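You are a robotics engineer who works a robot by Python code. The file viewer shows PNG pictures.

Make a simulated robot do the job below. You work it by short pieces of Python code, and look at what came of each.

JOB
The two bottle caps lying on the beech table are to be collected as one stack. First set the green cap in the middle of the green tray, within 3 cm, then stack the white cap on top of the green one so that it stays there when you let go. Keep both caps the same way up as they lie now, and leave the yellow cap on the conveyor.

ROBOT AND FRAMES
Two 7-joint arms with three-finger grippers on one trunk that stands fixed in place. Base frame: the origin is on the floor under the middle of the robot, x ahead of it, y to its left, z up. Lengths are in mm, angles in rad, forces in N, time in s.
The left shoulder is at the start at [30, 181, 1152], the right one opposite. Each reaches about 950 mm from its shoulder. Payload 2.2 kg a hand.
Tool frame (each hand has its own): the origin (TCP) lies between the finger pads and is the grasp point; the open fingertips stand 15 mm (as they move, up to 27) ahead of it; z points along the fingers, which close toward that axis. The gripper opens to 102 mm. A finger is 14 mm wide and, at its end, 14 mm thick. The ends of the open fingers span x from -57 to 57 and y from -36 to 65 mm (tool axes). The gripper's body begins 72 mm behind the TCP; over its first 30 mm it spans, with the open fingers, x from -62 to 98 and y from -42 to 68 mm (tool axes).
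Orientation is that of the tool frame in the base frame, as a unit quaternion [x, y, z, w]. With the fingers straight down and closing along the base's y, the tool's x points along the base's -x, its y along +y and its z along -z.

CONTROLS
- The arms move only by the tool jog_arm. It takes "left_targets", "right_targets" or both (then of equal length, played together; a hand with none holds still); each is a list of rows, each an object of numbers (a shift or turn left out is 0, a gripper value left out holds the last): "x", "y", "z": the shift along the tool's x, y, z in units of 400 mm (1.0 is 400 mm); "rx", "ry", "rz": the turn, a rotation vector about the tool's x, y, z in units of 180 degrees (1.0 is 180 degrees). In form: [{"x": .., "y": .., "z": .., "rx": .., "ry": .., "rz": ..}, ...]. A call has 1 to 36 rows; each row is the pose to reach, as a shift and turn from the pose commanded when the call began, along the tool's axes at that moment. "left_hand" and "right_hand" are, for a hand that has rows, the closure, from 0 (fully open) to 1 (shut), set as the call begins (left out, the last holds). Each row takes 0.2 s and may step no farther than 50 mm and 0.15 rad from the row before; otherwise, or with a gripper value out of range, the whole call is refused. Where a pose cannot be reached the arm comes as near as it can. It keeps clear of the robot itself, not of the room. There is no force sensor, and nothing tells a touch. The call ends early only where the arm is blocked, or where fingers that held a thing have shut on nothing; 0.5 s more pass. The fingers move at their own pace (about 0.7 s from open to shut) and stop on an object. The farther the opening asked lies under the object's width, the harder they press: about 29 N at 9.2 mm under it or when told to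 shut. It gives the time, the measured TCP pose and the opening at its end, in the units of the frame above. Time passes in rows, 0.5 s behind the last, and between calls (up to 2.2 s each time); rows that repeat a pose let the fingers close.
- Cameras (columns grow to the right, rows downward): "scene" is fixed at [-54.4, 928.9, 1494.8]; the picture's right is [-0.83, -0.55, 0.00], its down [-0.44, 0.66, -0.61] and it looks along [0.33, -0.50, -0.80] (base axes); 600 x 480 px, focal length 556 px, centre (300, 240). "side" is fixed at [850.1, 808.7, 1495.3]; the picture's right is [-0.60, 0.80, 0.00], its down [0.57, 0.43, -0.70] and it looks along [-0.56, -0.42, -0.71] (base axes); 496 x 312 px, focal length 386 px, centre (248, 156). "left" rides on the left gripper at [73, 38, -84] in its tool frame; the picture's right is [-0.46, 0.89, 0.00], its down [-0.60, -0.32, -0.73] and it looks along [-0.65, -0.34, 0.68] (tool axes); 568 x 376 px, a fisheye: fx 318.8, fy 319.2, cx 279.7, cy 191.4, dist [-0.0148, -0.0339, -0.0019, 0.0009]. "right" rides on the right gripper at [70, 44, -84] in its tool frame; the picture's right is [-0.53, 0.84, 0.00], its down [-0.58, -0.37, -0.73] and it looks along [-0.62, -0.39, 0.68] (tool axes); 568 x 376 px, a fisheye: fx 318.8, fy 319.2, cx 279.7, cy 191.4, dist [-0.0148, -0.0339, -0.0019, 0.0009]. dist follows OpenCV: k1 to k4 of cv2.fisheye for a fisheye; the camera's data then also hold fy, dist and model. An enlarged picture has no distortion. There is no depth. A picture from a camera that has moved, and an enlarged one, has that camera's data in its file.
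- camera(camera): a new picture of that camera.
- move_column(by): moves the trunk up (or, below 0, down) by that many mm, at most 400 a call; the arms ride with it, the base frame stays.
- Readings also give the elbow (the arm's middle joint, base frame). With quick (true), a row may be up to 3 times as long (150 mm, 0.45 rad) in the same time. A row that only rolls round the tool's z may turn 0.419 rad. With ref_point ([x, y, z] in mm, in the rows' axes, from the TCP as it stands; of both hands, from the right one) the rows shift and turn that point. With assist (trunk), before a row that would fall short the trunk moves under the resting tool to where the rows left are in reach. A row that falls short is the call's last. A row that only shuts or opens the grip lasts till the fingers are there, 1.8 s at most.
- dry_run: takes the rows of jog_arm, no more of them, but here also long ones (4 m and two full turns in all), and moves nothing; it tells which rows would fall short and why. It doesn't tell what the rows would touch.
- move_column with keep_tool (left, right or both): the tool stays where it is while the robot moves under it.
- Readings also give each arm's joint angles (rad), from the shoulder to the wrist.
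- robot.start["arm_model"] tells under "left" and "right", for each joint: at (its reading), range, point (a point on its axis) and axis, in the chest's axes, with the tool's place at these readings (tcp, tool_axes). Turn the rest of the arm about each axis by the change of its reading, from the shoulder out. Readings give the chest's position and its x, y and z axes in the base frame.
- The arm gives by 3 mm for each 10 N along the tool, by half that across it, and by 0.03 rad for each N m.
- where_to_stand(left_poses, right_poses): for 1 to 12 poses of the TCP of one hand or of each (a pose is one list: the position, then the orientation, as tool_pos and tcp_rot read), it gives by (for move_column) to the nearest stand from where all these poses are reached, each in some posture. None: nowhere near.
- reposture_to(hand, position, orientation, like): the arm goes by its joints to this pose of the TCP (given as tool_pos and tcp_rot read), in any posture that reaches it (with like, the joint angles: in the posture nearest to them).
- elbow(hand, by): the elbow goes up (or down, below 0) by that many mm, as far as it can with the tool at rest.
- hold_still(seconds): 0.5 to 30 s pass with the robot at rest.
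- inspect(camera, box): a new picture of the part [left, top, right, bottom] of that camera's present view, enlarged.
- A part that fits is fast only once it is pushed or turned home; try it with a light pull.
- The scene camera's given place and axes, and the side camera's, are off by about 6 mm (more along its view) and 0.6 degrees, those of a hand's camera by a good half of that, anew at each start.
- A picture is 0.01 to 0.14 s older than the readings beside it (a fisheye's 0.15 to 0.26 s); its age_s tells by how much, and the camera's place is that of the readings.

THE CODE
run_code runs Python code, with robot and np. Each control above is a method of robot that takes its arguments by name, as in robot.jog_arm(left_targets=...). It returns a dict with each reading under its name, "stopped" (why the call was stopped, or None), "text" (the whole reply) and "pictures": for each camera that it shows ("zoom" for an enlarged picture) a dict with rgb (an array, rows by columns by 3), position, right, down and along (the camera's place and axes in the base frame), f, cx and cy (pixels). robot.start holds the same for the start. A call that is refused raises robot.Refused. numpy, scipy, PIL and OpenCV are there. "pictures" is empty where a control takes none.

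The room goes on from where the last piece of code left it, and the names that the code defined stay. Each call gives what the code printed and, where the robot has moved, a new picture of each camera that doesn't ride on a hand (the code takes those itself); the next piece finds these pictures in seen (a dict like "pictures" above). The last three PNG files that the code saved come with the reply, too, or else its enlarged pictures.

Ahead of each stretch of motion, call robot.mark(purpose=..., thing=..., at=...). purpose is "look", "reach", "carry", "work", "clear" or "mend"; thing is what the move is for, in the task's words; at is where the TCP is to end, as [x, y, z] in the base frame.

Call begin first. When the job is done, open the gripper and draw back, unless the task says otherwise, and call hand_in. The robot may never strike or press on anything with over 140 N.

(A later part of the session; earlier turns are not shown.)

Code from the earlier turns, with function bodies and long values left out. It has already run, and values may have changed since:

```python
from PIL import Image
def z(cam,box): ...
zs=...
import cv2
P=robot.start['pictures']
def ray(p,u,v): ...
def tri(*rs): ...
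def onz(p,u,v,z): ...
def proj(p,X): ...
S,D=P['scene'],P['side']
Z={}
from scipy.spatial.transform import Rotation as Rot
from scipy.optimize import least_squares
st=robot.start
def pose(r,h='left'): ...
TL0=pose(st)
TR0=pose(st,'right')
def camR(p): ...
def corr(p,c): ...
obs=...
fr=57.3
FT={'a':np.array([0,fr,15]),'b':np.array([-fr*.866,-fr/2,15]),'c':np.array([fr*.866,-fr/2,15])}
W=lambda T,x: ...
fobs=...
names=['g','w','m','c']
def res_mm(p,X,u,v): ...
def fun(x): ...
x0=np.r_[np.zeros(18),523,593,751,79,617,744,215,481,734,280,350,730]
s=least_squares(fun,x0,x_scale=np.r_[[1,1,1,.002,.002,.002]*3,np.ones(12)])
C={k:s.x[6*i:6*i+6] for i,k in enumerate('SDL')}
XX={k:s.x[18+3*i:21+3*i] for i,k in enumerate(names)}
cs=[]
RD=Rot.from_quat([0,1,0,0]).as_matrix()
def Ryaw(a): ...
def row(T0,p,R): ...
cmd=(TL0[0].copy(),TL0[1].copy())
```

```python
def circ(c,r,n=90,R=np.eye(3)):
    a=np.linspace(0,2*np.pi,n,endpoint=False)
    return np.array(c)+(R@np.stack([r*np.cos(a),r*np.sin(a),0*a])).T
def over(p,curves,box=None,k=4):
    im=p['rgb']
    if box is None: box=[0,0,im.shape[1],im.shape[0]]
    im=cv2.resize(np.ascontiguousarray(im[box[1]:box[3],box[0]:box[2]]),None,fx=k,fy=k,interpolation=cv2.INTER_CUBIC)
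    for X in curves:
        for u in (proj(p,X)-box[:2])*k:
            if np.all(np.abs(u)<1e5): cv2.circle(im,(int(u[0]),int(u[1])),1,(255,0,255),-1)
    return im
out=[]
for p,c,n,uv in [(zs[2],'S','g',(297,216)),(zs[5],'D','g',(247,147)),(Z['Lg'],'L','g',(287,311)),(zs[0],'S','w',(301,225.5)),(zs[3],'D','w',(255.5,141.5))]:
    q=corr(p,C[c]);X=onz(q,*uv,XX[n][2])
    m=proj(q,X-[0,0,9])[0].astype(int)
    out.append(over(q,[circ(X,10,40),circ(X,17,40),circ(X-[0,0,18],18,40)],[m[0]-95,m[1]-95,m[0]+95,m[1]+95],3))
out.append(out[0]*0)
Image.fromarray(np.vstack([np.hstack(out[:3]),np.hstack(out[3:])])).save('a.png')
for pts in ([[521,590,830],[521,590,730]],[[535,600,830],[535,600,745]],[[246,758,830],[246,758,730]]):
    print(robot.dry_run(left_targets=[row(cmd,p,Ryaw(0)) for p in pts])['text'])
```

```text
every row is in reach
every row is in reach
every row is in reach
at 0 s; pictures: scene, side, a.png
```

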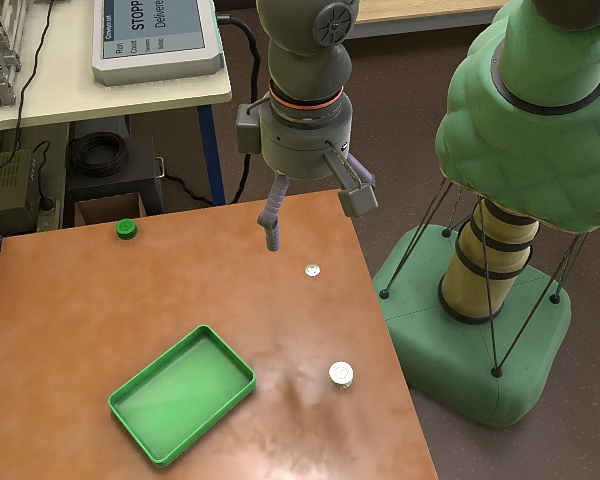

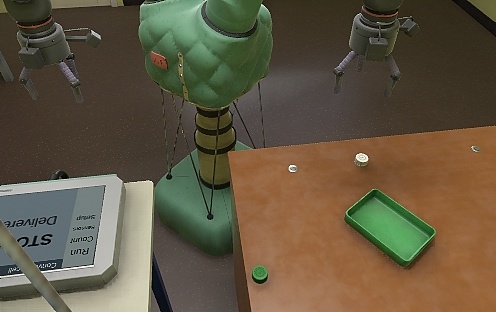

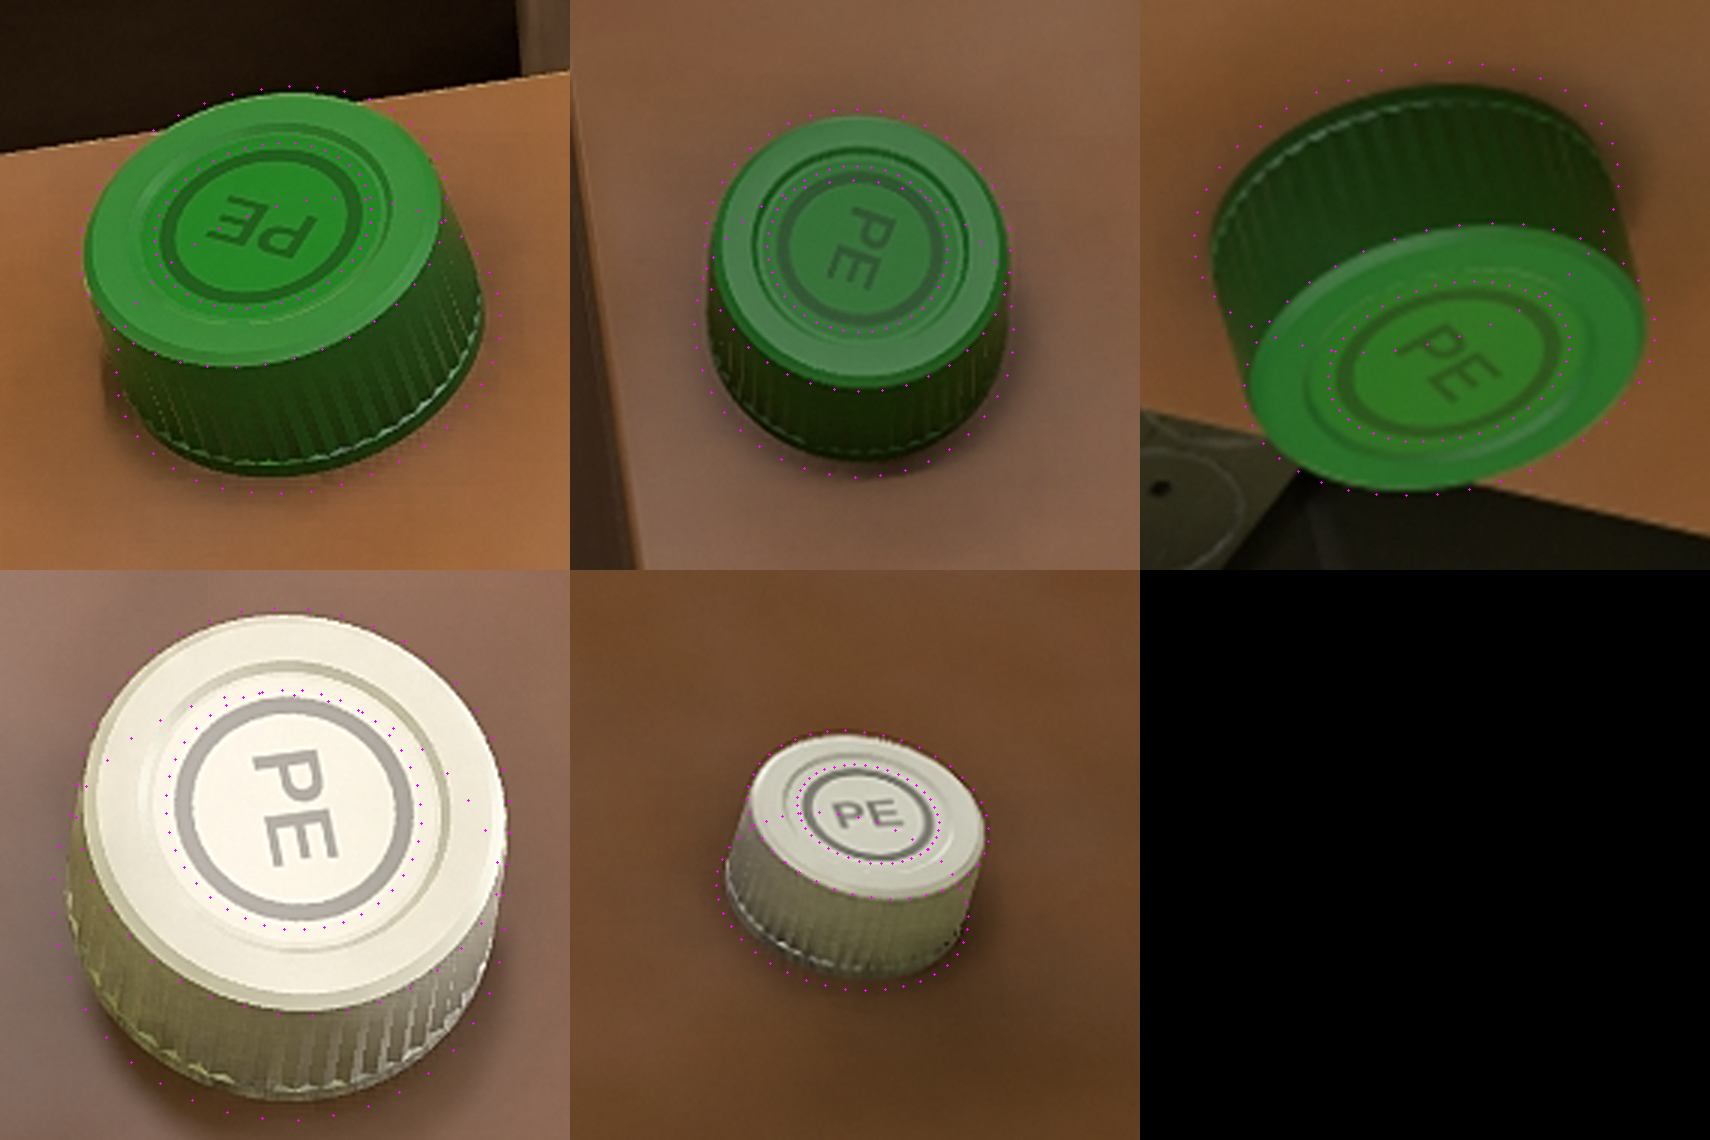

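```python
Z['fa']=z('left',[375,65,515,205]);Z['fb']=z('left',[223,210,323,310]);Z['fc']=z('left',[50,60,190,200])
def fing(T,w,tz,r=7):
    out=[]
    for a in (90,210,330):
        c=np.array([np.cos(np.radians(a)),np.sin(np.radians(a)),0])*(w/2+7)
        for dz in (0,30): out.append(circ(W(T,c+[0,0,tz-dz]),r,36,T[1]))
    return out
Image.fromarray(np.hstack([over(Z[k],fing(TL0,100,15),k=1) for k in('fc','fb','fa')])).save('a.png')
Image.fromarray(over(Z['Df'],fing(TL0,100,15),k=3)).save('b.png')
Image.fromarray(over(Z['Sf'],fing(TL0,100,15),[100,280,300,480],k=4)).save('c.png')
```

```text
at 0 s; pictures: a.png, b.png, c.png
```

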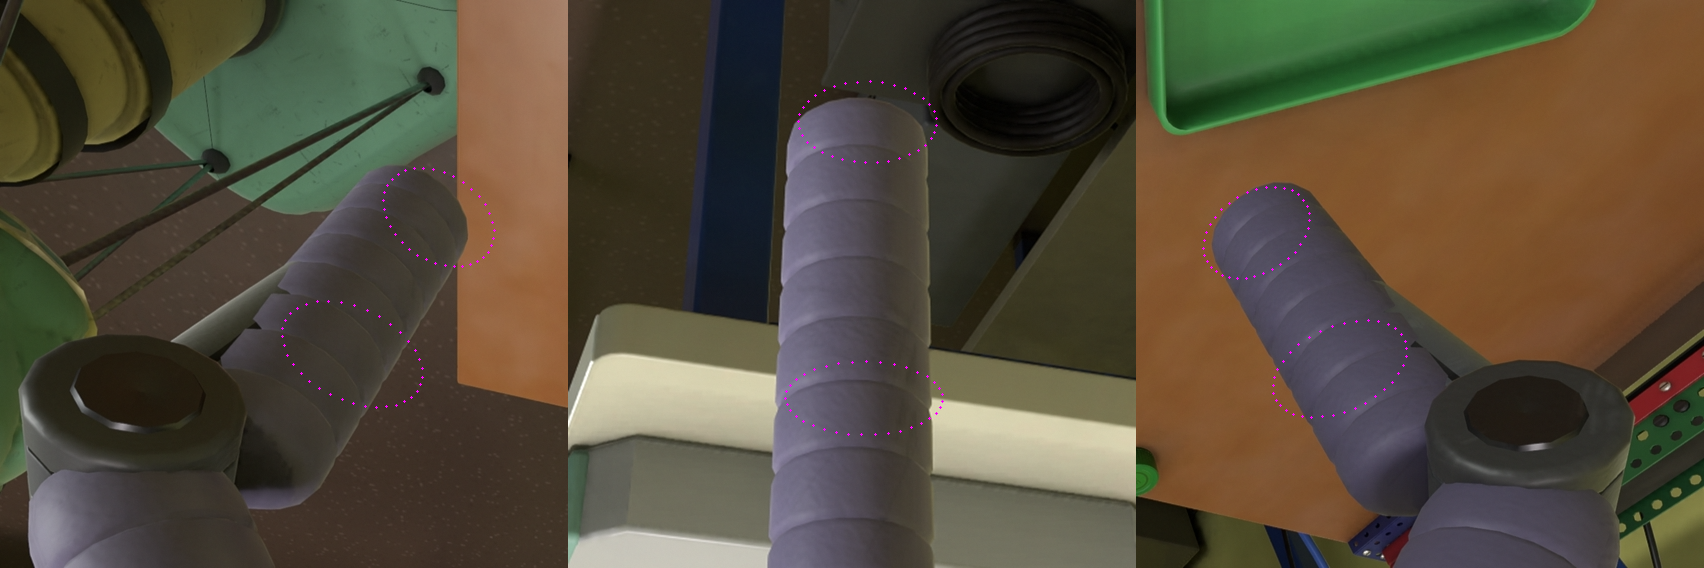

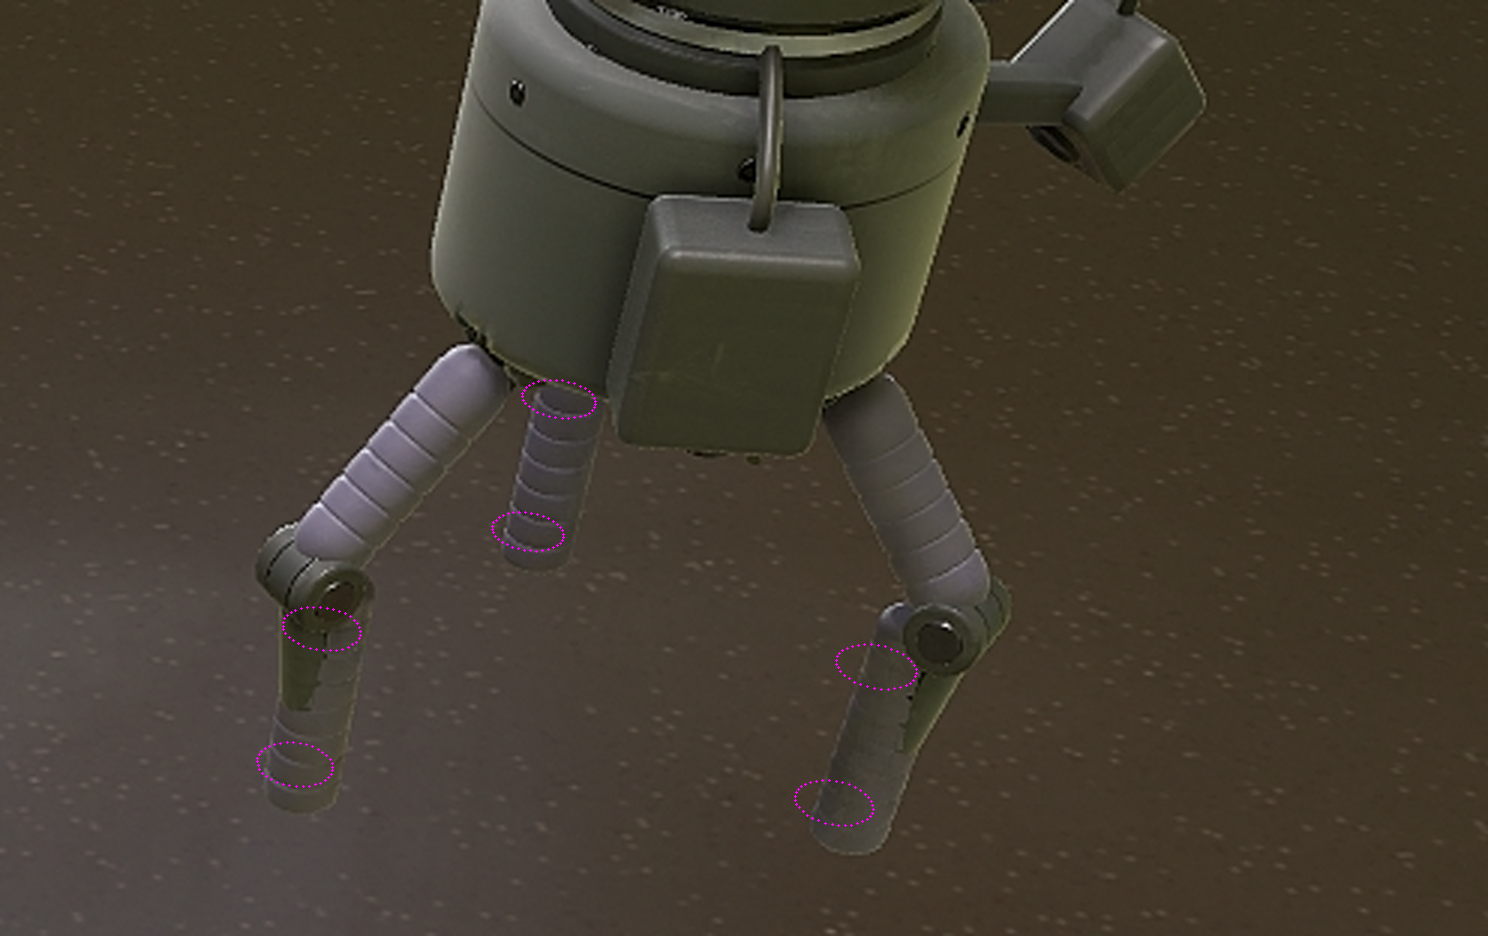

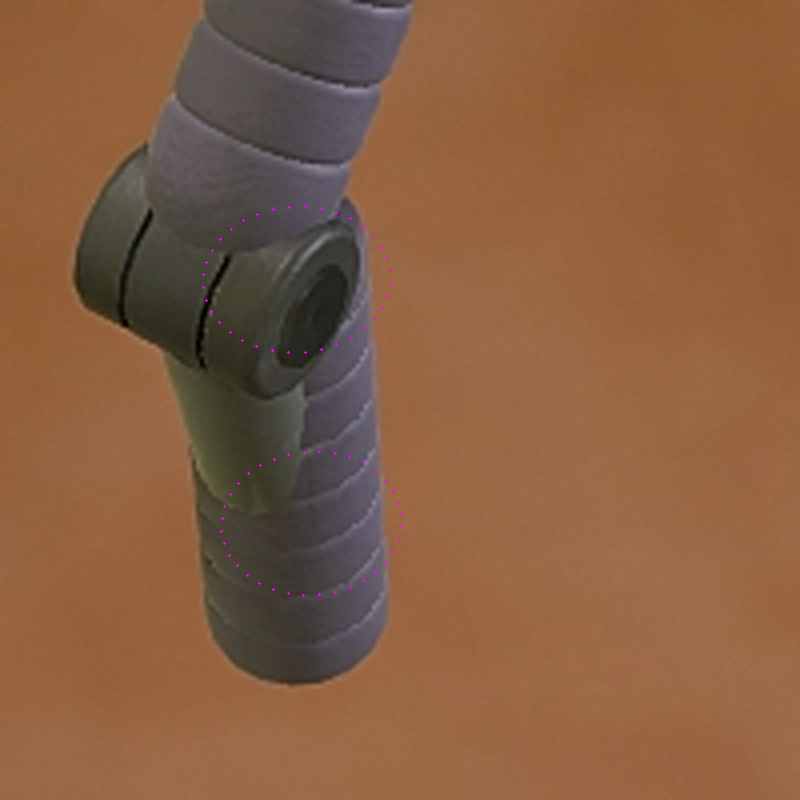

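```python
from scipy.spatial.transform import Slerp
from math import comb
def bez(pts,n=400):
    pts=np.array(pts,float);m=len(pts)-1;t=np.linspace(0,1,n)[:,None]
    return sum(comb(m,i)*t**i*(1-t)**(m-i)*pts[i] for i in range(m+1))
log=[]
def plan(ctrl,R1,n):
    B=bez([cmd[0]]+list(ctrl));L=np.r_[0,np.cumsum(np.linalg.norm(np.diff(B,axis=0),axis=1))]
    t=np.arange(1,n+1)/n;u=(1-np.cos(np.pi*t))/2
    ps=np.stack([np.interp(u*L[-1],L,B[:,i]) for i in range(3)],1)
    sl=Slerp([0,1],Rot.from_matrix([cmd[1],R1]))
    return ps,[row(cmd,p,sl(min(1,a)).as_matrix()) for p,a in zip(ps,u)]
def go(ctrl,R1=None,n=10,hand=None):
    global cmd
    if R1 is None:R1=cmd[1]
    ps,rows=plan(ctrl,R1,n)
    kw={} if hand is None else dict(left_hand=hand)
    r=robot.jog_arm(left_targets=rows,**kw)
    log.append(r);print(r['text'])
    if r['stopped'] is None: cmd=(ps[-1].copy(),R1.copy())
    return r
robot.mark(purpose='reach',thing='green cap',at=[521,590,768])
r=go([[420,590,990],[521,590,900],[521,590,815]],RD,n=16,hand=0.4)
T1=pose(r)
L1=robot.camera(camera='left')['pictures']['left']
Image.fromarray(L1['rgb']).resize((1136,752),Image.BICUBIC).save('a.png')
```

```text
time: 4.6
left_tool_pos: [518.9, 588.3, 819.8]
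left_tcp_rot: [0.0, 1.0, -0.001, -0.001]
left_grip_width: 59.9
left_joint angles: [0.707, 0.873, 0.141, 1.086, -0.358, 0.84, -0.492]
left_elbow: [272.4, 442.7, 1257.8]
right_tool_pos: [535.5, 61.6, 1007.5]
right_tcp_rot: [-0.001, 1.0, -0.001, -0.001]
right_grip_width: 100.0
right_joint angles: [-0.473, 0.691, 0.274, 1.401, -0.379, 0.972, 0.719]
right_elbow: [293.7, -129.0, 1406.2]
left joints allow a turn about the tool's z of: [2.443, -3.491]
trunk travel left (down, up): [-236.0, 304.0]
chest position: [3.8, 2.5, 1150.4]
chest axes: [[1.0, 0.0, -0.0034], [0.0, 1.0, -0.0021], [0.0034, 0.0021, 1.0]]
at 5 s; pictures: scene, side, a.png
```

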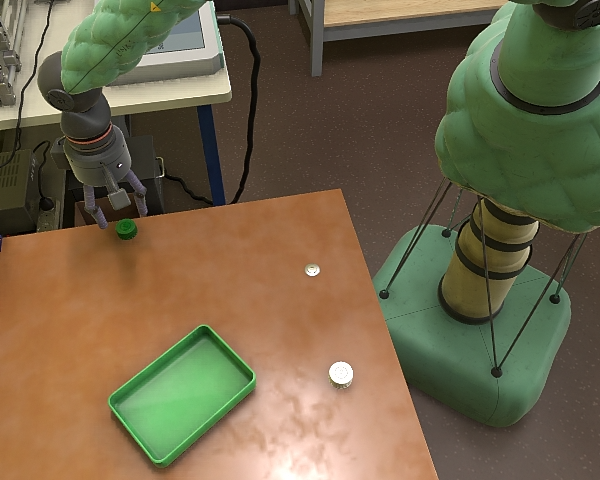

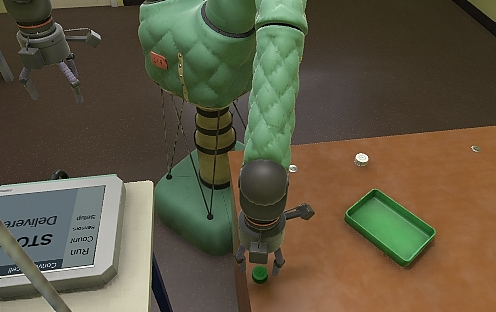

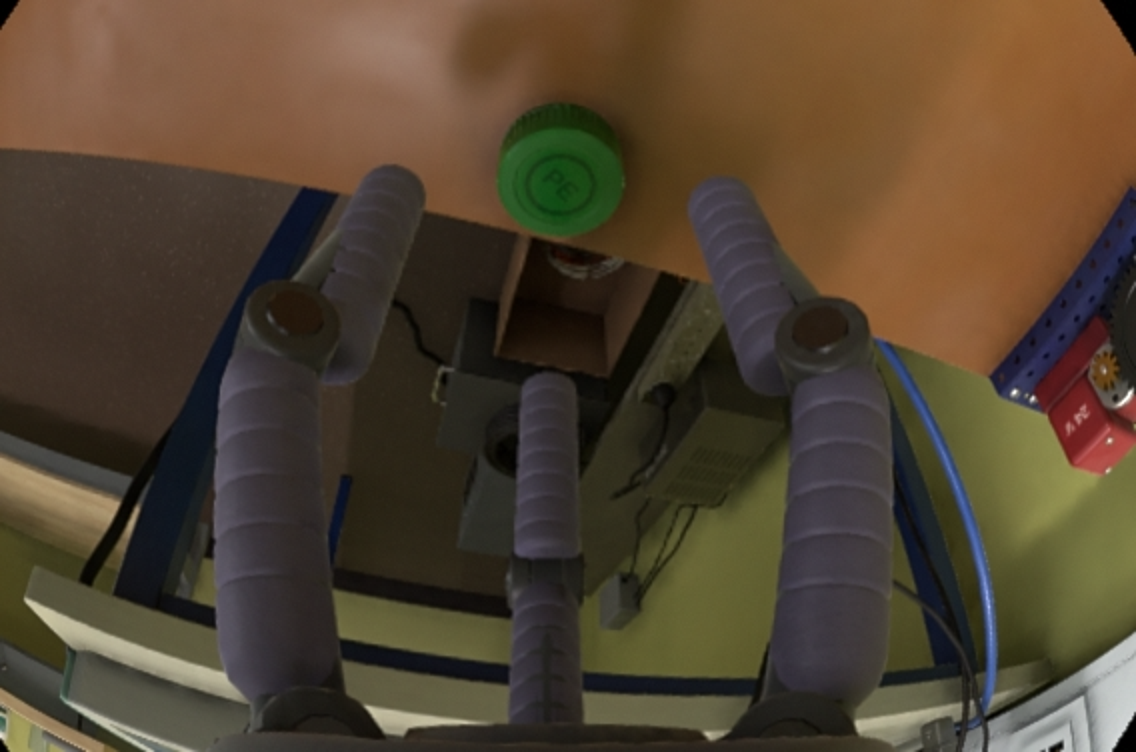

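```python
rr=robot.camera(camera='left');print(rr['text']);print(rr.keys())
# camera in tool frame
Rc=TL0[1].T@camR(P['left']);pc=TL0[1].T@(P['left']['position']-TL0[0]);print(pc,Rc)
def Tfrom(p):
    R=Rot.from_matrix(camR(p)@Rc.T).as_matrix();return p['position']-R@pc,R
print(Tfrom(L1),Tfrom(rr['pictures']['left']))
Z['g1']=z('left',[235,40,325,130]);Z['f1']=z('left',[150,50,410,290])
Z['S1']=z('scene',[70,165,170,245]);Z['D1']=z('side',[218,238,301,290])
T1=Tfrom(Z['g1'])
g=XX['g']
capc=lambda X:[circ(X,9.35,40),circ(X,16.5,40),circ(X-[0,0,16.5],17,40)]
Image.fromarray(np.hstack([over(Z['g1'],capc(g),k=2),over(Z['f1'],fing(T1,62,25),k=2)])).save('a.png')
Image.fromarray(over(corr(Z['S1'],C['S']),fing(T1,62,25)+capc(g),k=2)).save('b.png')
Image.fromarray(over(corr(Z['D1'],C['D']),fing(T1,62,25)+capc(g),k=3)).save('c.png')
```

```text
taken
dict_keys(['stopped', 'text', 'taken', 'pictures'])
[ 73.8  38.6 -85. ] [[-0.463 -0.605 -0.647]
 [ 0.886 -0.315 -0.34 ]
 [ 0.002 -0.731  0.682]]
(array([521.564, 588.558, 817.86 ]), array([[-1.   ,  0.001, -0.002],
       [ 0.001,  1.   , -0.001],
       [ 0.002, -0.001, -1.   ]])) (array([521.564, 588.558, 817.86 ]), array([[-1.   ,  0.001, -0.002],
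       [ 0.001,  1.   , -0.001],
       [ 0.002, -0.001, -1.   ]]))
at 5 s; pictures: b.png, c.png
```

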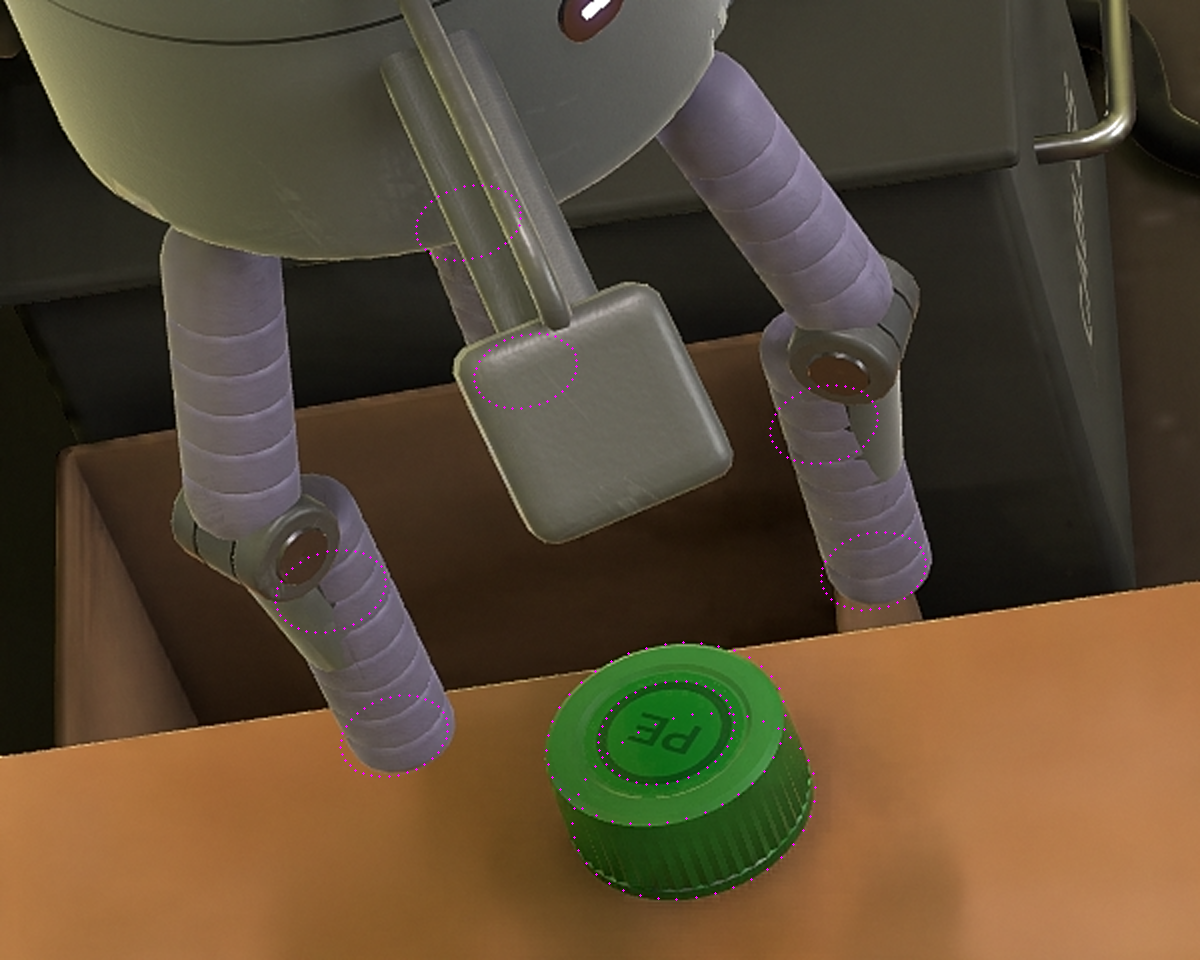

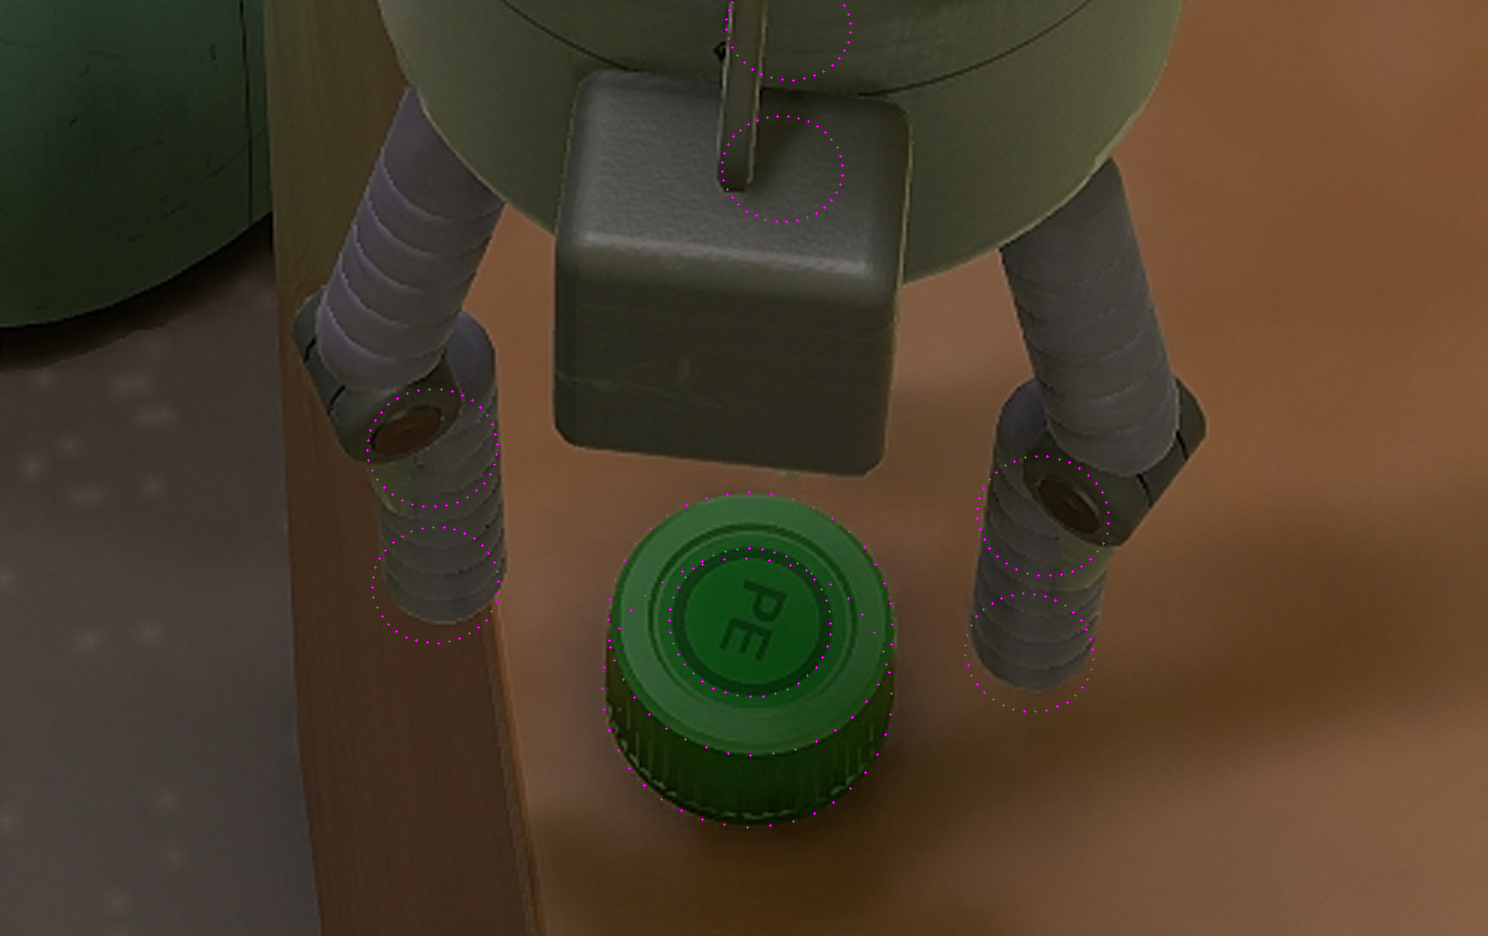

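```python
print(Z['g1']['position'],L1['position'])
Z['g1']=z('left',[235,40,325,130]);Z['f1']=z('left',[150,50,410,290])
print(Z['g1']['position'],Tfrom(Z['g1']))
T1=Tfrom(Z['g1'])
Image.fromarray(over(Z['g1'],capc(g),k=2)).save('d.png')
Image.fromarray(over(Z['f1'],fing(T1,62,25),k=2)).save('e.png')
```

```text
[448.  627.3 903. ] [448.  627.3 903. ]
[448.  627.3 903. ] (array([521.564, 588.558, 817.86 ]), array([[-1.   ,  0.001, -0.002],
       [ 0.001,  1.   , -0.001],
       [ 0.002, -0.001, -1.   ]]))
at 5 s; pictures: d.png, e.png
```

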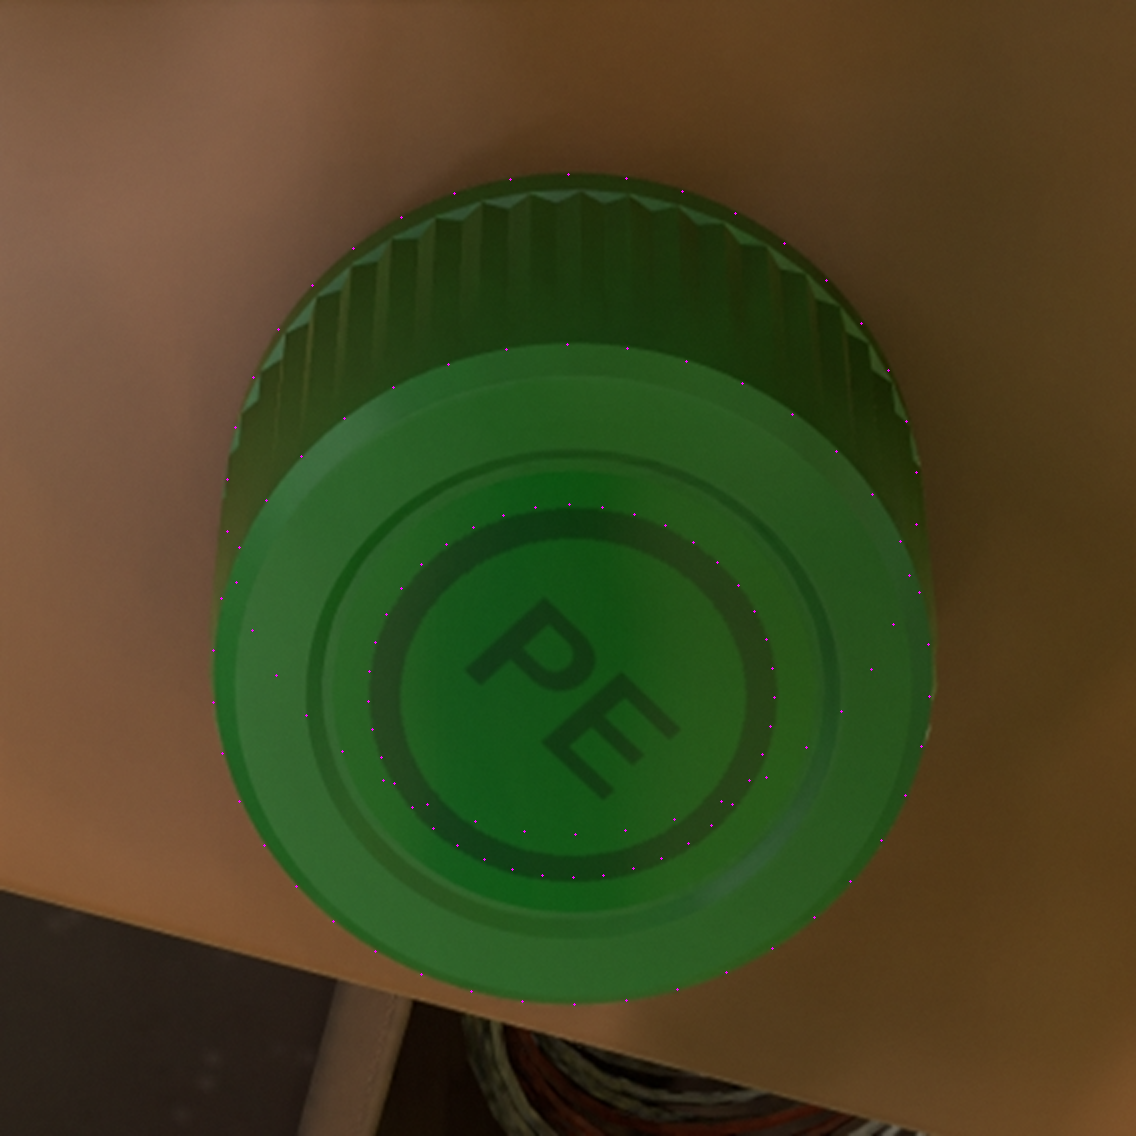

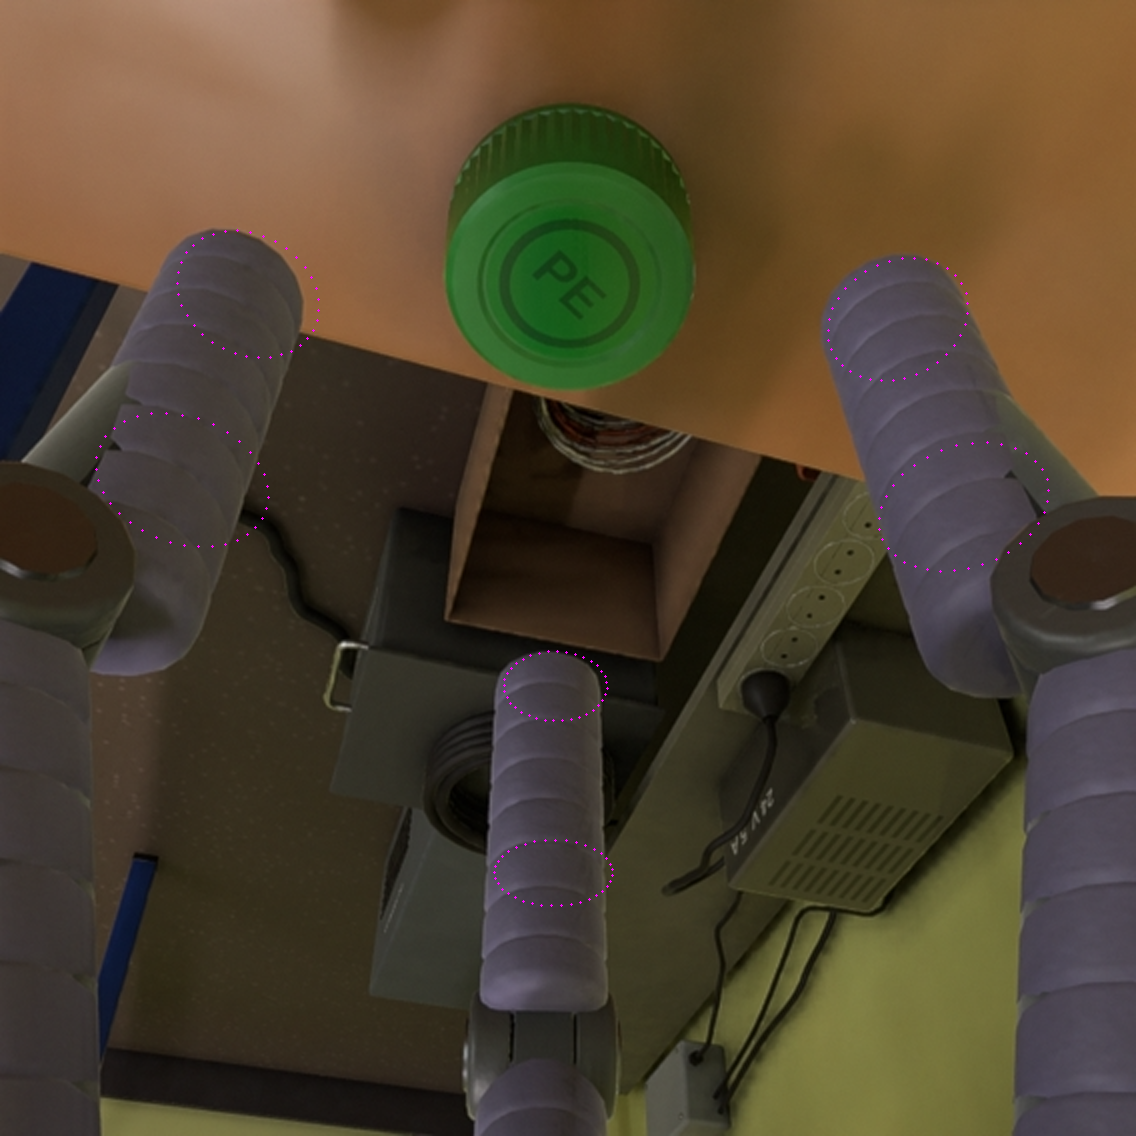

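```python
robot.mark(purpose='reach',thing='green cap',at=[521,590,769])
r=go([[520.7,591,767.5]],n=5)
Z['f2']=z('left',[170,50,390,250]);T2=Tfrom(Z['f2']);print(T2)
Z['S2']=z('scene',[70,175,170,255]);Z['D2']=z('side',[218,245,301,297])
Image.fromarray(over(Z['f2'],fing(T2,62,25)+capc(g),k=2)).save('f2.png')
Image.fromarray(over(corr(Z['S2'],C['S']),fing(T2,62,25)+capc(g),k=2)).save('s2.png')
```

```text
time: 6.0
left_tool_pos: [519.9, 590.9, 769.7]
left_tcp_rot: [0.0, 1.0, -0.002, -0.002]
left_grip_width: 59.9
left_joint angles: [0.728, 0.976, 0.147, 1.012, -0.363, 0.803, -0.499]
left_elbow: [284.3, 445.5, 1217.3]
right_tool_pos: [535.6, 61.7, 1007.5]
right_tcp_rot: [-0.001, 1.0, -0.001, -0.001]
right_grip_width: 100.0
right_joint angles: [-0.473, 0.691, 0.274, 1.401, -0.379, 0.972, 0.719]
right_elbow: [293.7, -129.0, 1406.2]
left joints allow a turn about the tool's z of: [2.443, -3.491]
trunk travel left (down, up): [-236.0, 304.0]
chest position: [4.0, 2.6, 1150.4]
chest axes: [[1.0, 0.0, -0.0035], [0.0, 1.0, -0.0023], [0.0035, 0.0023, 1.0]]
(array([520.779, 591.354, 767.902]), array([[-1.   ,  0.002, -0.004],
       [ 0.002,  1.   ,  0.   ],
       [ 0.004,  0.   , -1.   ]]))
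at 6 s; pictures: scene, side, f2.png, s2.png
```

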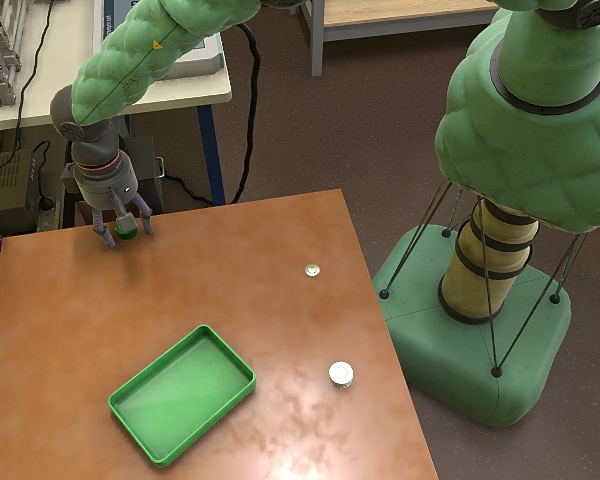

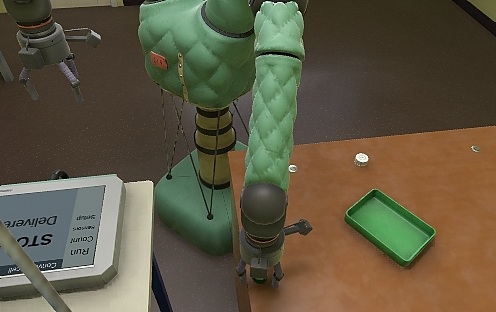

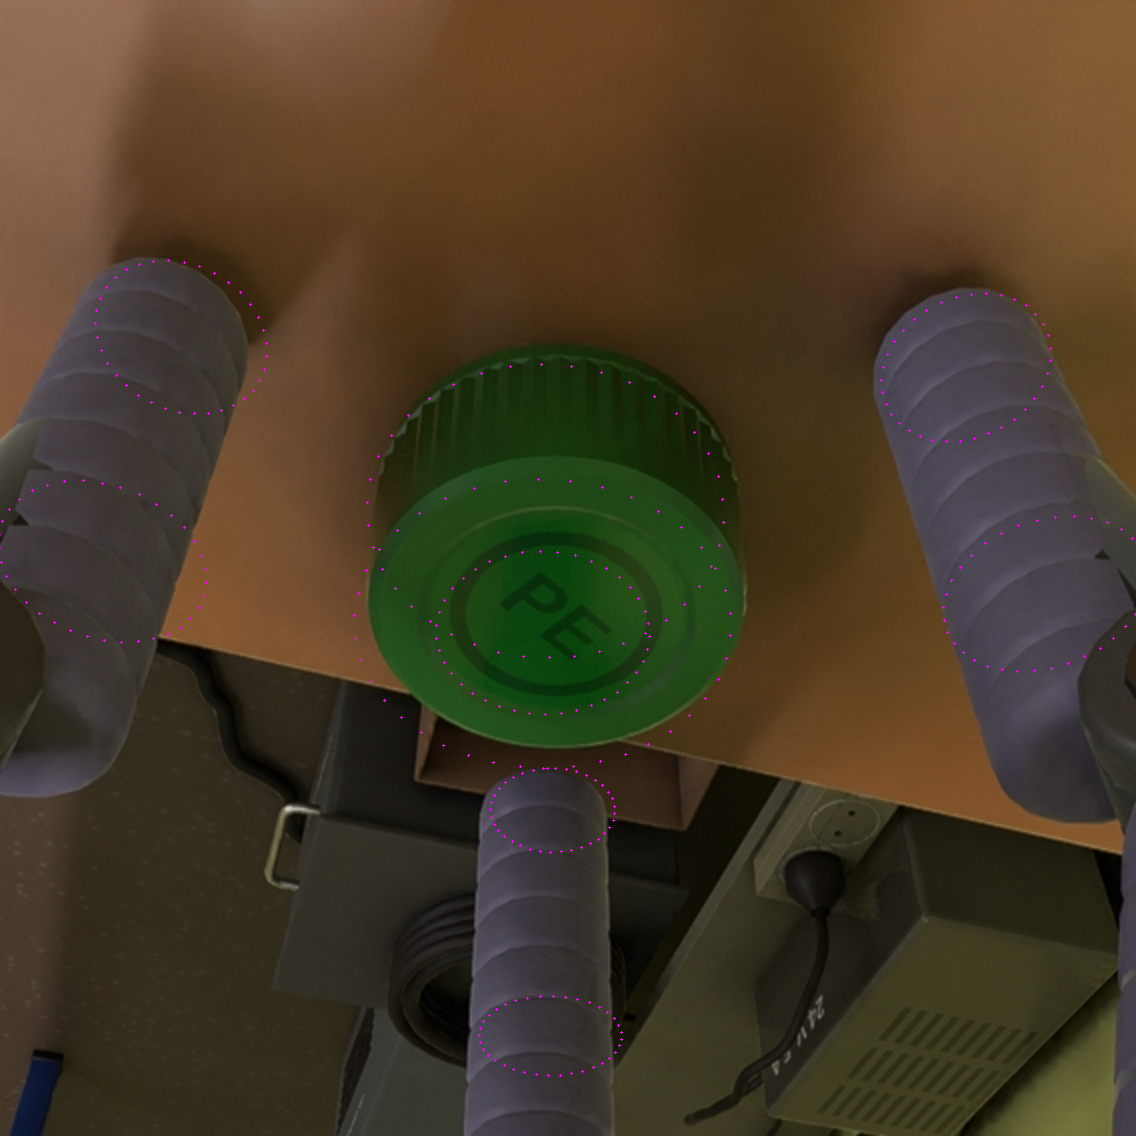

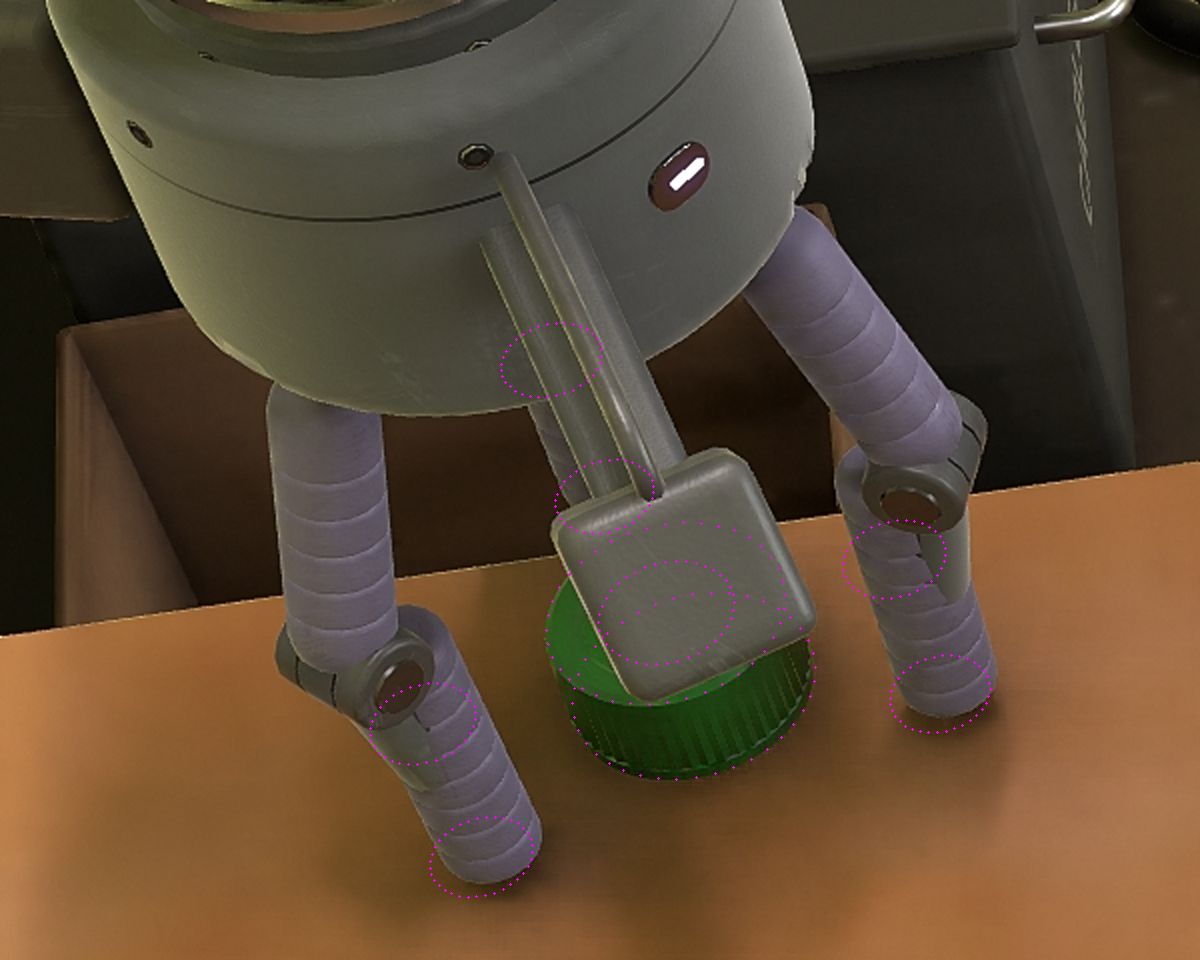

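```python
r=robot.jog_arm(left_targets=[dict(x=0.)],left_hand=0.74);print(r['text'])
Z['f3']=z('left',[200,80,360,230]);T3=Tfrom(Z['f3']);print(T3)
Image.fromarray(over(Z['f3'],fing(T3,34,27),k=2)).save('f3.png')
```

```text
time: 6.9
left_tool_pos: [519.5, 591.1, 769.5]
left_tcp_rot: [0.0, 1.0, 0.0, -0.001]
left_grip_width: 30.5
left_joint angles: [0.73, 0.972, 0.15, 1.018, -0.365, 0.794, -0.499]
left_elbow: [281.0, 447.3, 1217.7]
right_tool_pos: [535.5, 61.7, 1007.4]
right_tcp_rot: [-0.001, 1.0, -0.001, -0.001]
right_grip_width: 100.0
right_joint angles: [-0.473, 0.691, 0.274, 1.401, -0.379, 0.972, 0.719]
right_elbow: [293.7, -129.0, 1406.2]
left joints allow a turn about the tool's z of: [2.443, -3.491]
trunk travel left (down, up): [-236.0, 304.0]
chest position: [3.8, 2.5, 1150.4]
chest axes: [[1.0, 0.0, -0.0034], [0.0, 1.0, -0.0022], [0.0034, 0.0022, 1.0]]
(array([520.485, 590.726, 768.52 ]), array([[-1.   ,  0.002,  0.001],
       [ 0.002,  1.   ,  0.001],
       [-0.001,  0.001, -1.   ]]))
at 7 s; pictures: scene, side, f3.png
```

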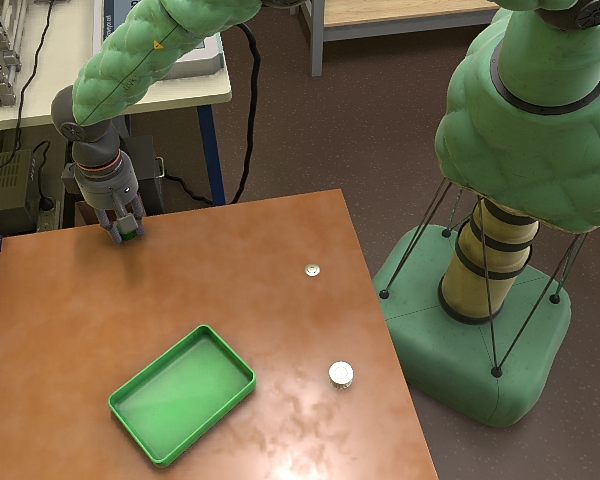

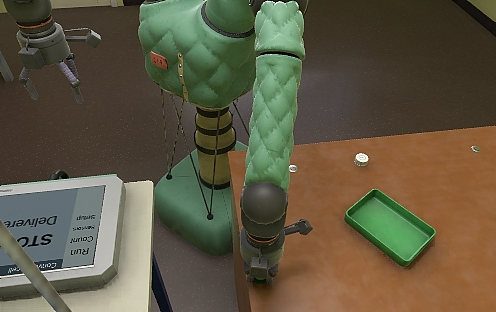

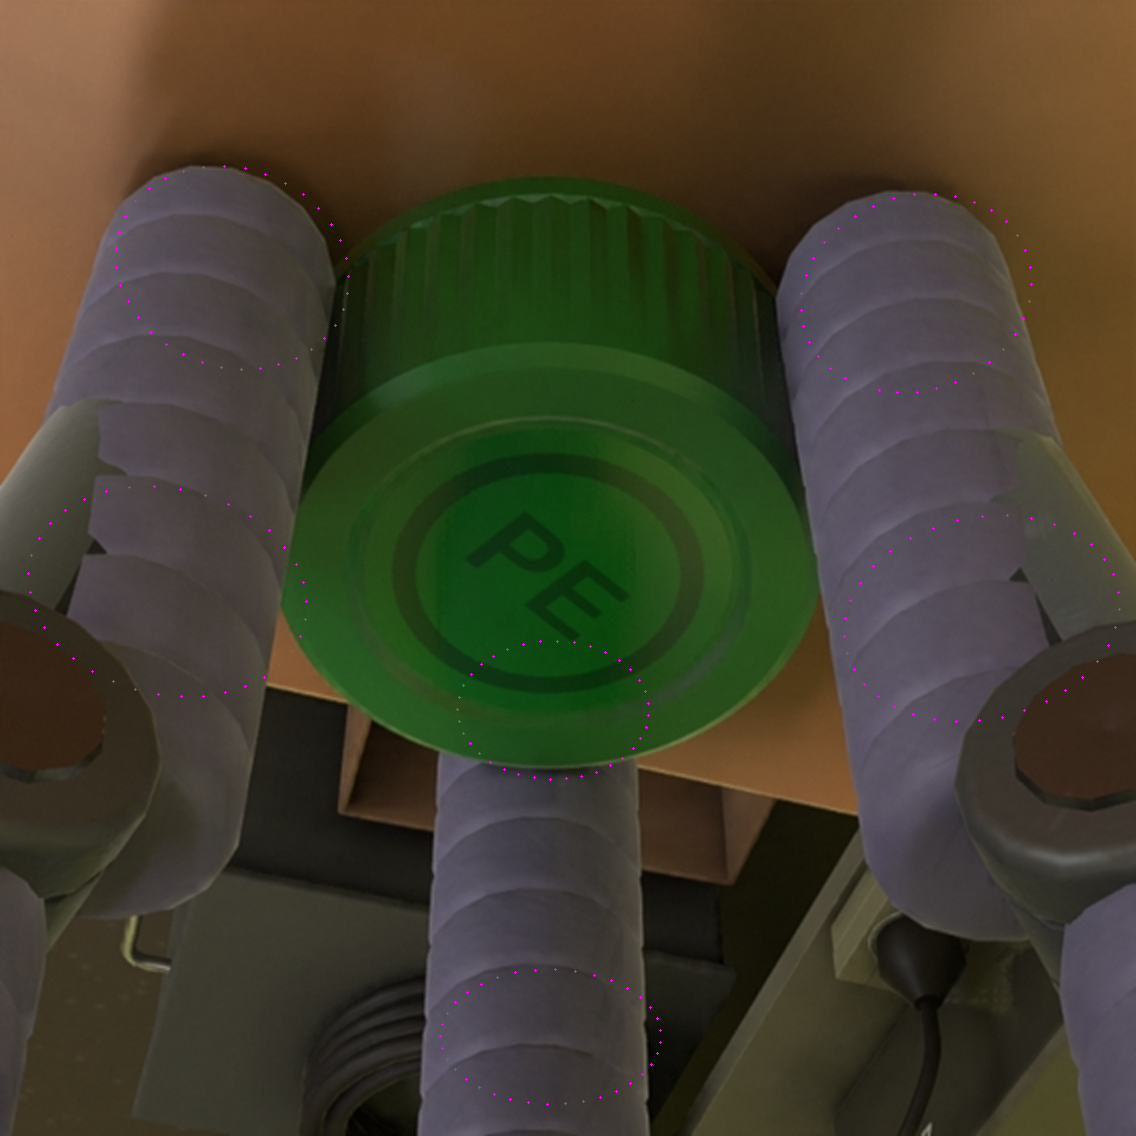

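```python
robot.mark(purpose='carry',thing='green cap',at=[246,757,772])
r=go([[520,591,880],[246,757,900],[246,757,792]],n=15)
Z['f4']=z('left',[200,80,360,230]);T4=Tfrom(Z['f4']);print(T4)
L4=robot.camera(camera='left')['pictures']['left']
Z['D4']=z('side',[345,185,441,245])
Image.fromarray(over(Z['f4'],fing(T4,34,27),k=2)).save('f4.png')
Image.fromarray(over(L4,[np.array(cs)],k=2)).save('l4.png')
Image.fromarray(over(corr(Z['D4'],C['D']),fing(T4,34,27),k=3)).save('d4.png')
```

```text
time: 10.3
left_tool_pos: [243.3, 756.4, 794.5]
left_tcp_rot: [0.0, 1.0, 0.0, -0.001]
left_grip_width: 30.5
left_joint angles: [1.223, 0.749, 0.173, 1.178, -0.176, 0.716, -1.11]
left_elbow: [132.7, 520.4, 1260.4]
right_tool_pos: [535.5, 61.7, 1007.5]
right_tcp_rot: [-0.001, 1.0, -0.001, -0.001]
right_grip_width: 100.0
right_joint angles: [-0.471, 0.693, 0.274, 1.4, -0.379, 0.972, 0.716]
right_elbow: [293.7, -129.0, 1406.2]
left joints allow a turn about the tool's z of: [1.92, -4.014]
trunk travel left (down, up): [-236.0, 304.0]
chest position: [2.7, 4.3, 1150.8]
chest axes: [[1.0, 0.0001, -0.0026], [-0.0001, 1.0, -0.0028], [0.0026, 0.0028, 1.0]]
(array([243.467, 755.798, 792.673]), array([[-1.   ,  0.002,  0.   ],
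       [ 0.002,  1.   ,  0.001],
       [-0.   ,  0.001, -1.   ]]))
at 10 s; pictures: scene, side, f4.png, l4.png, d4.png
```

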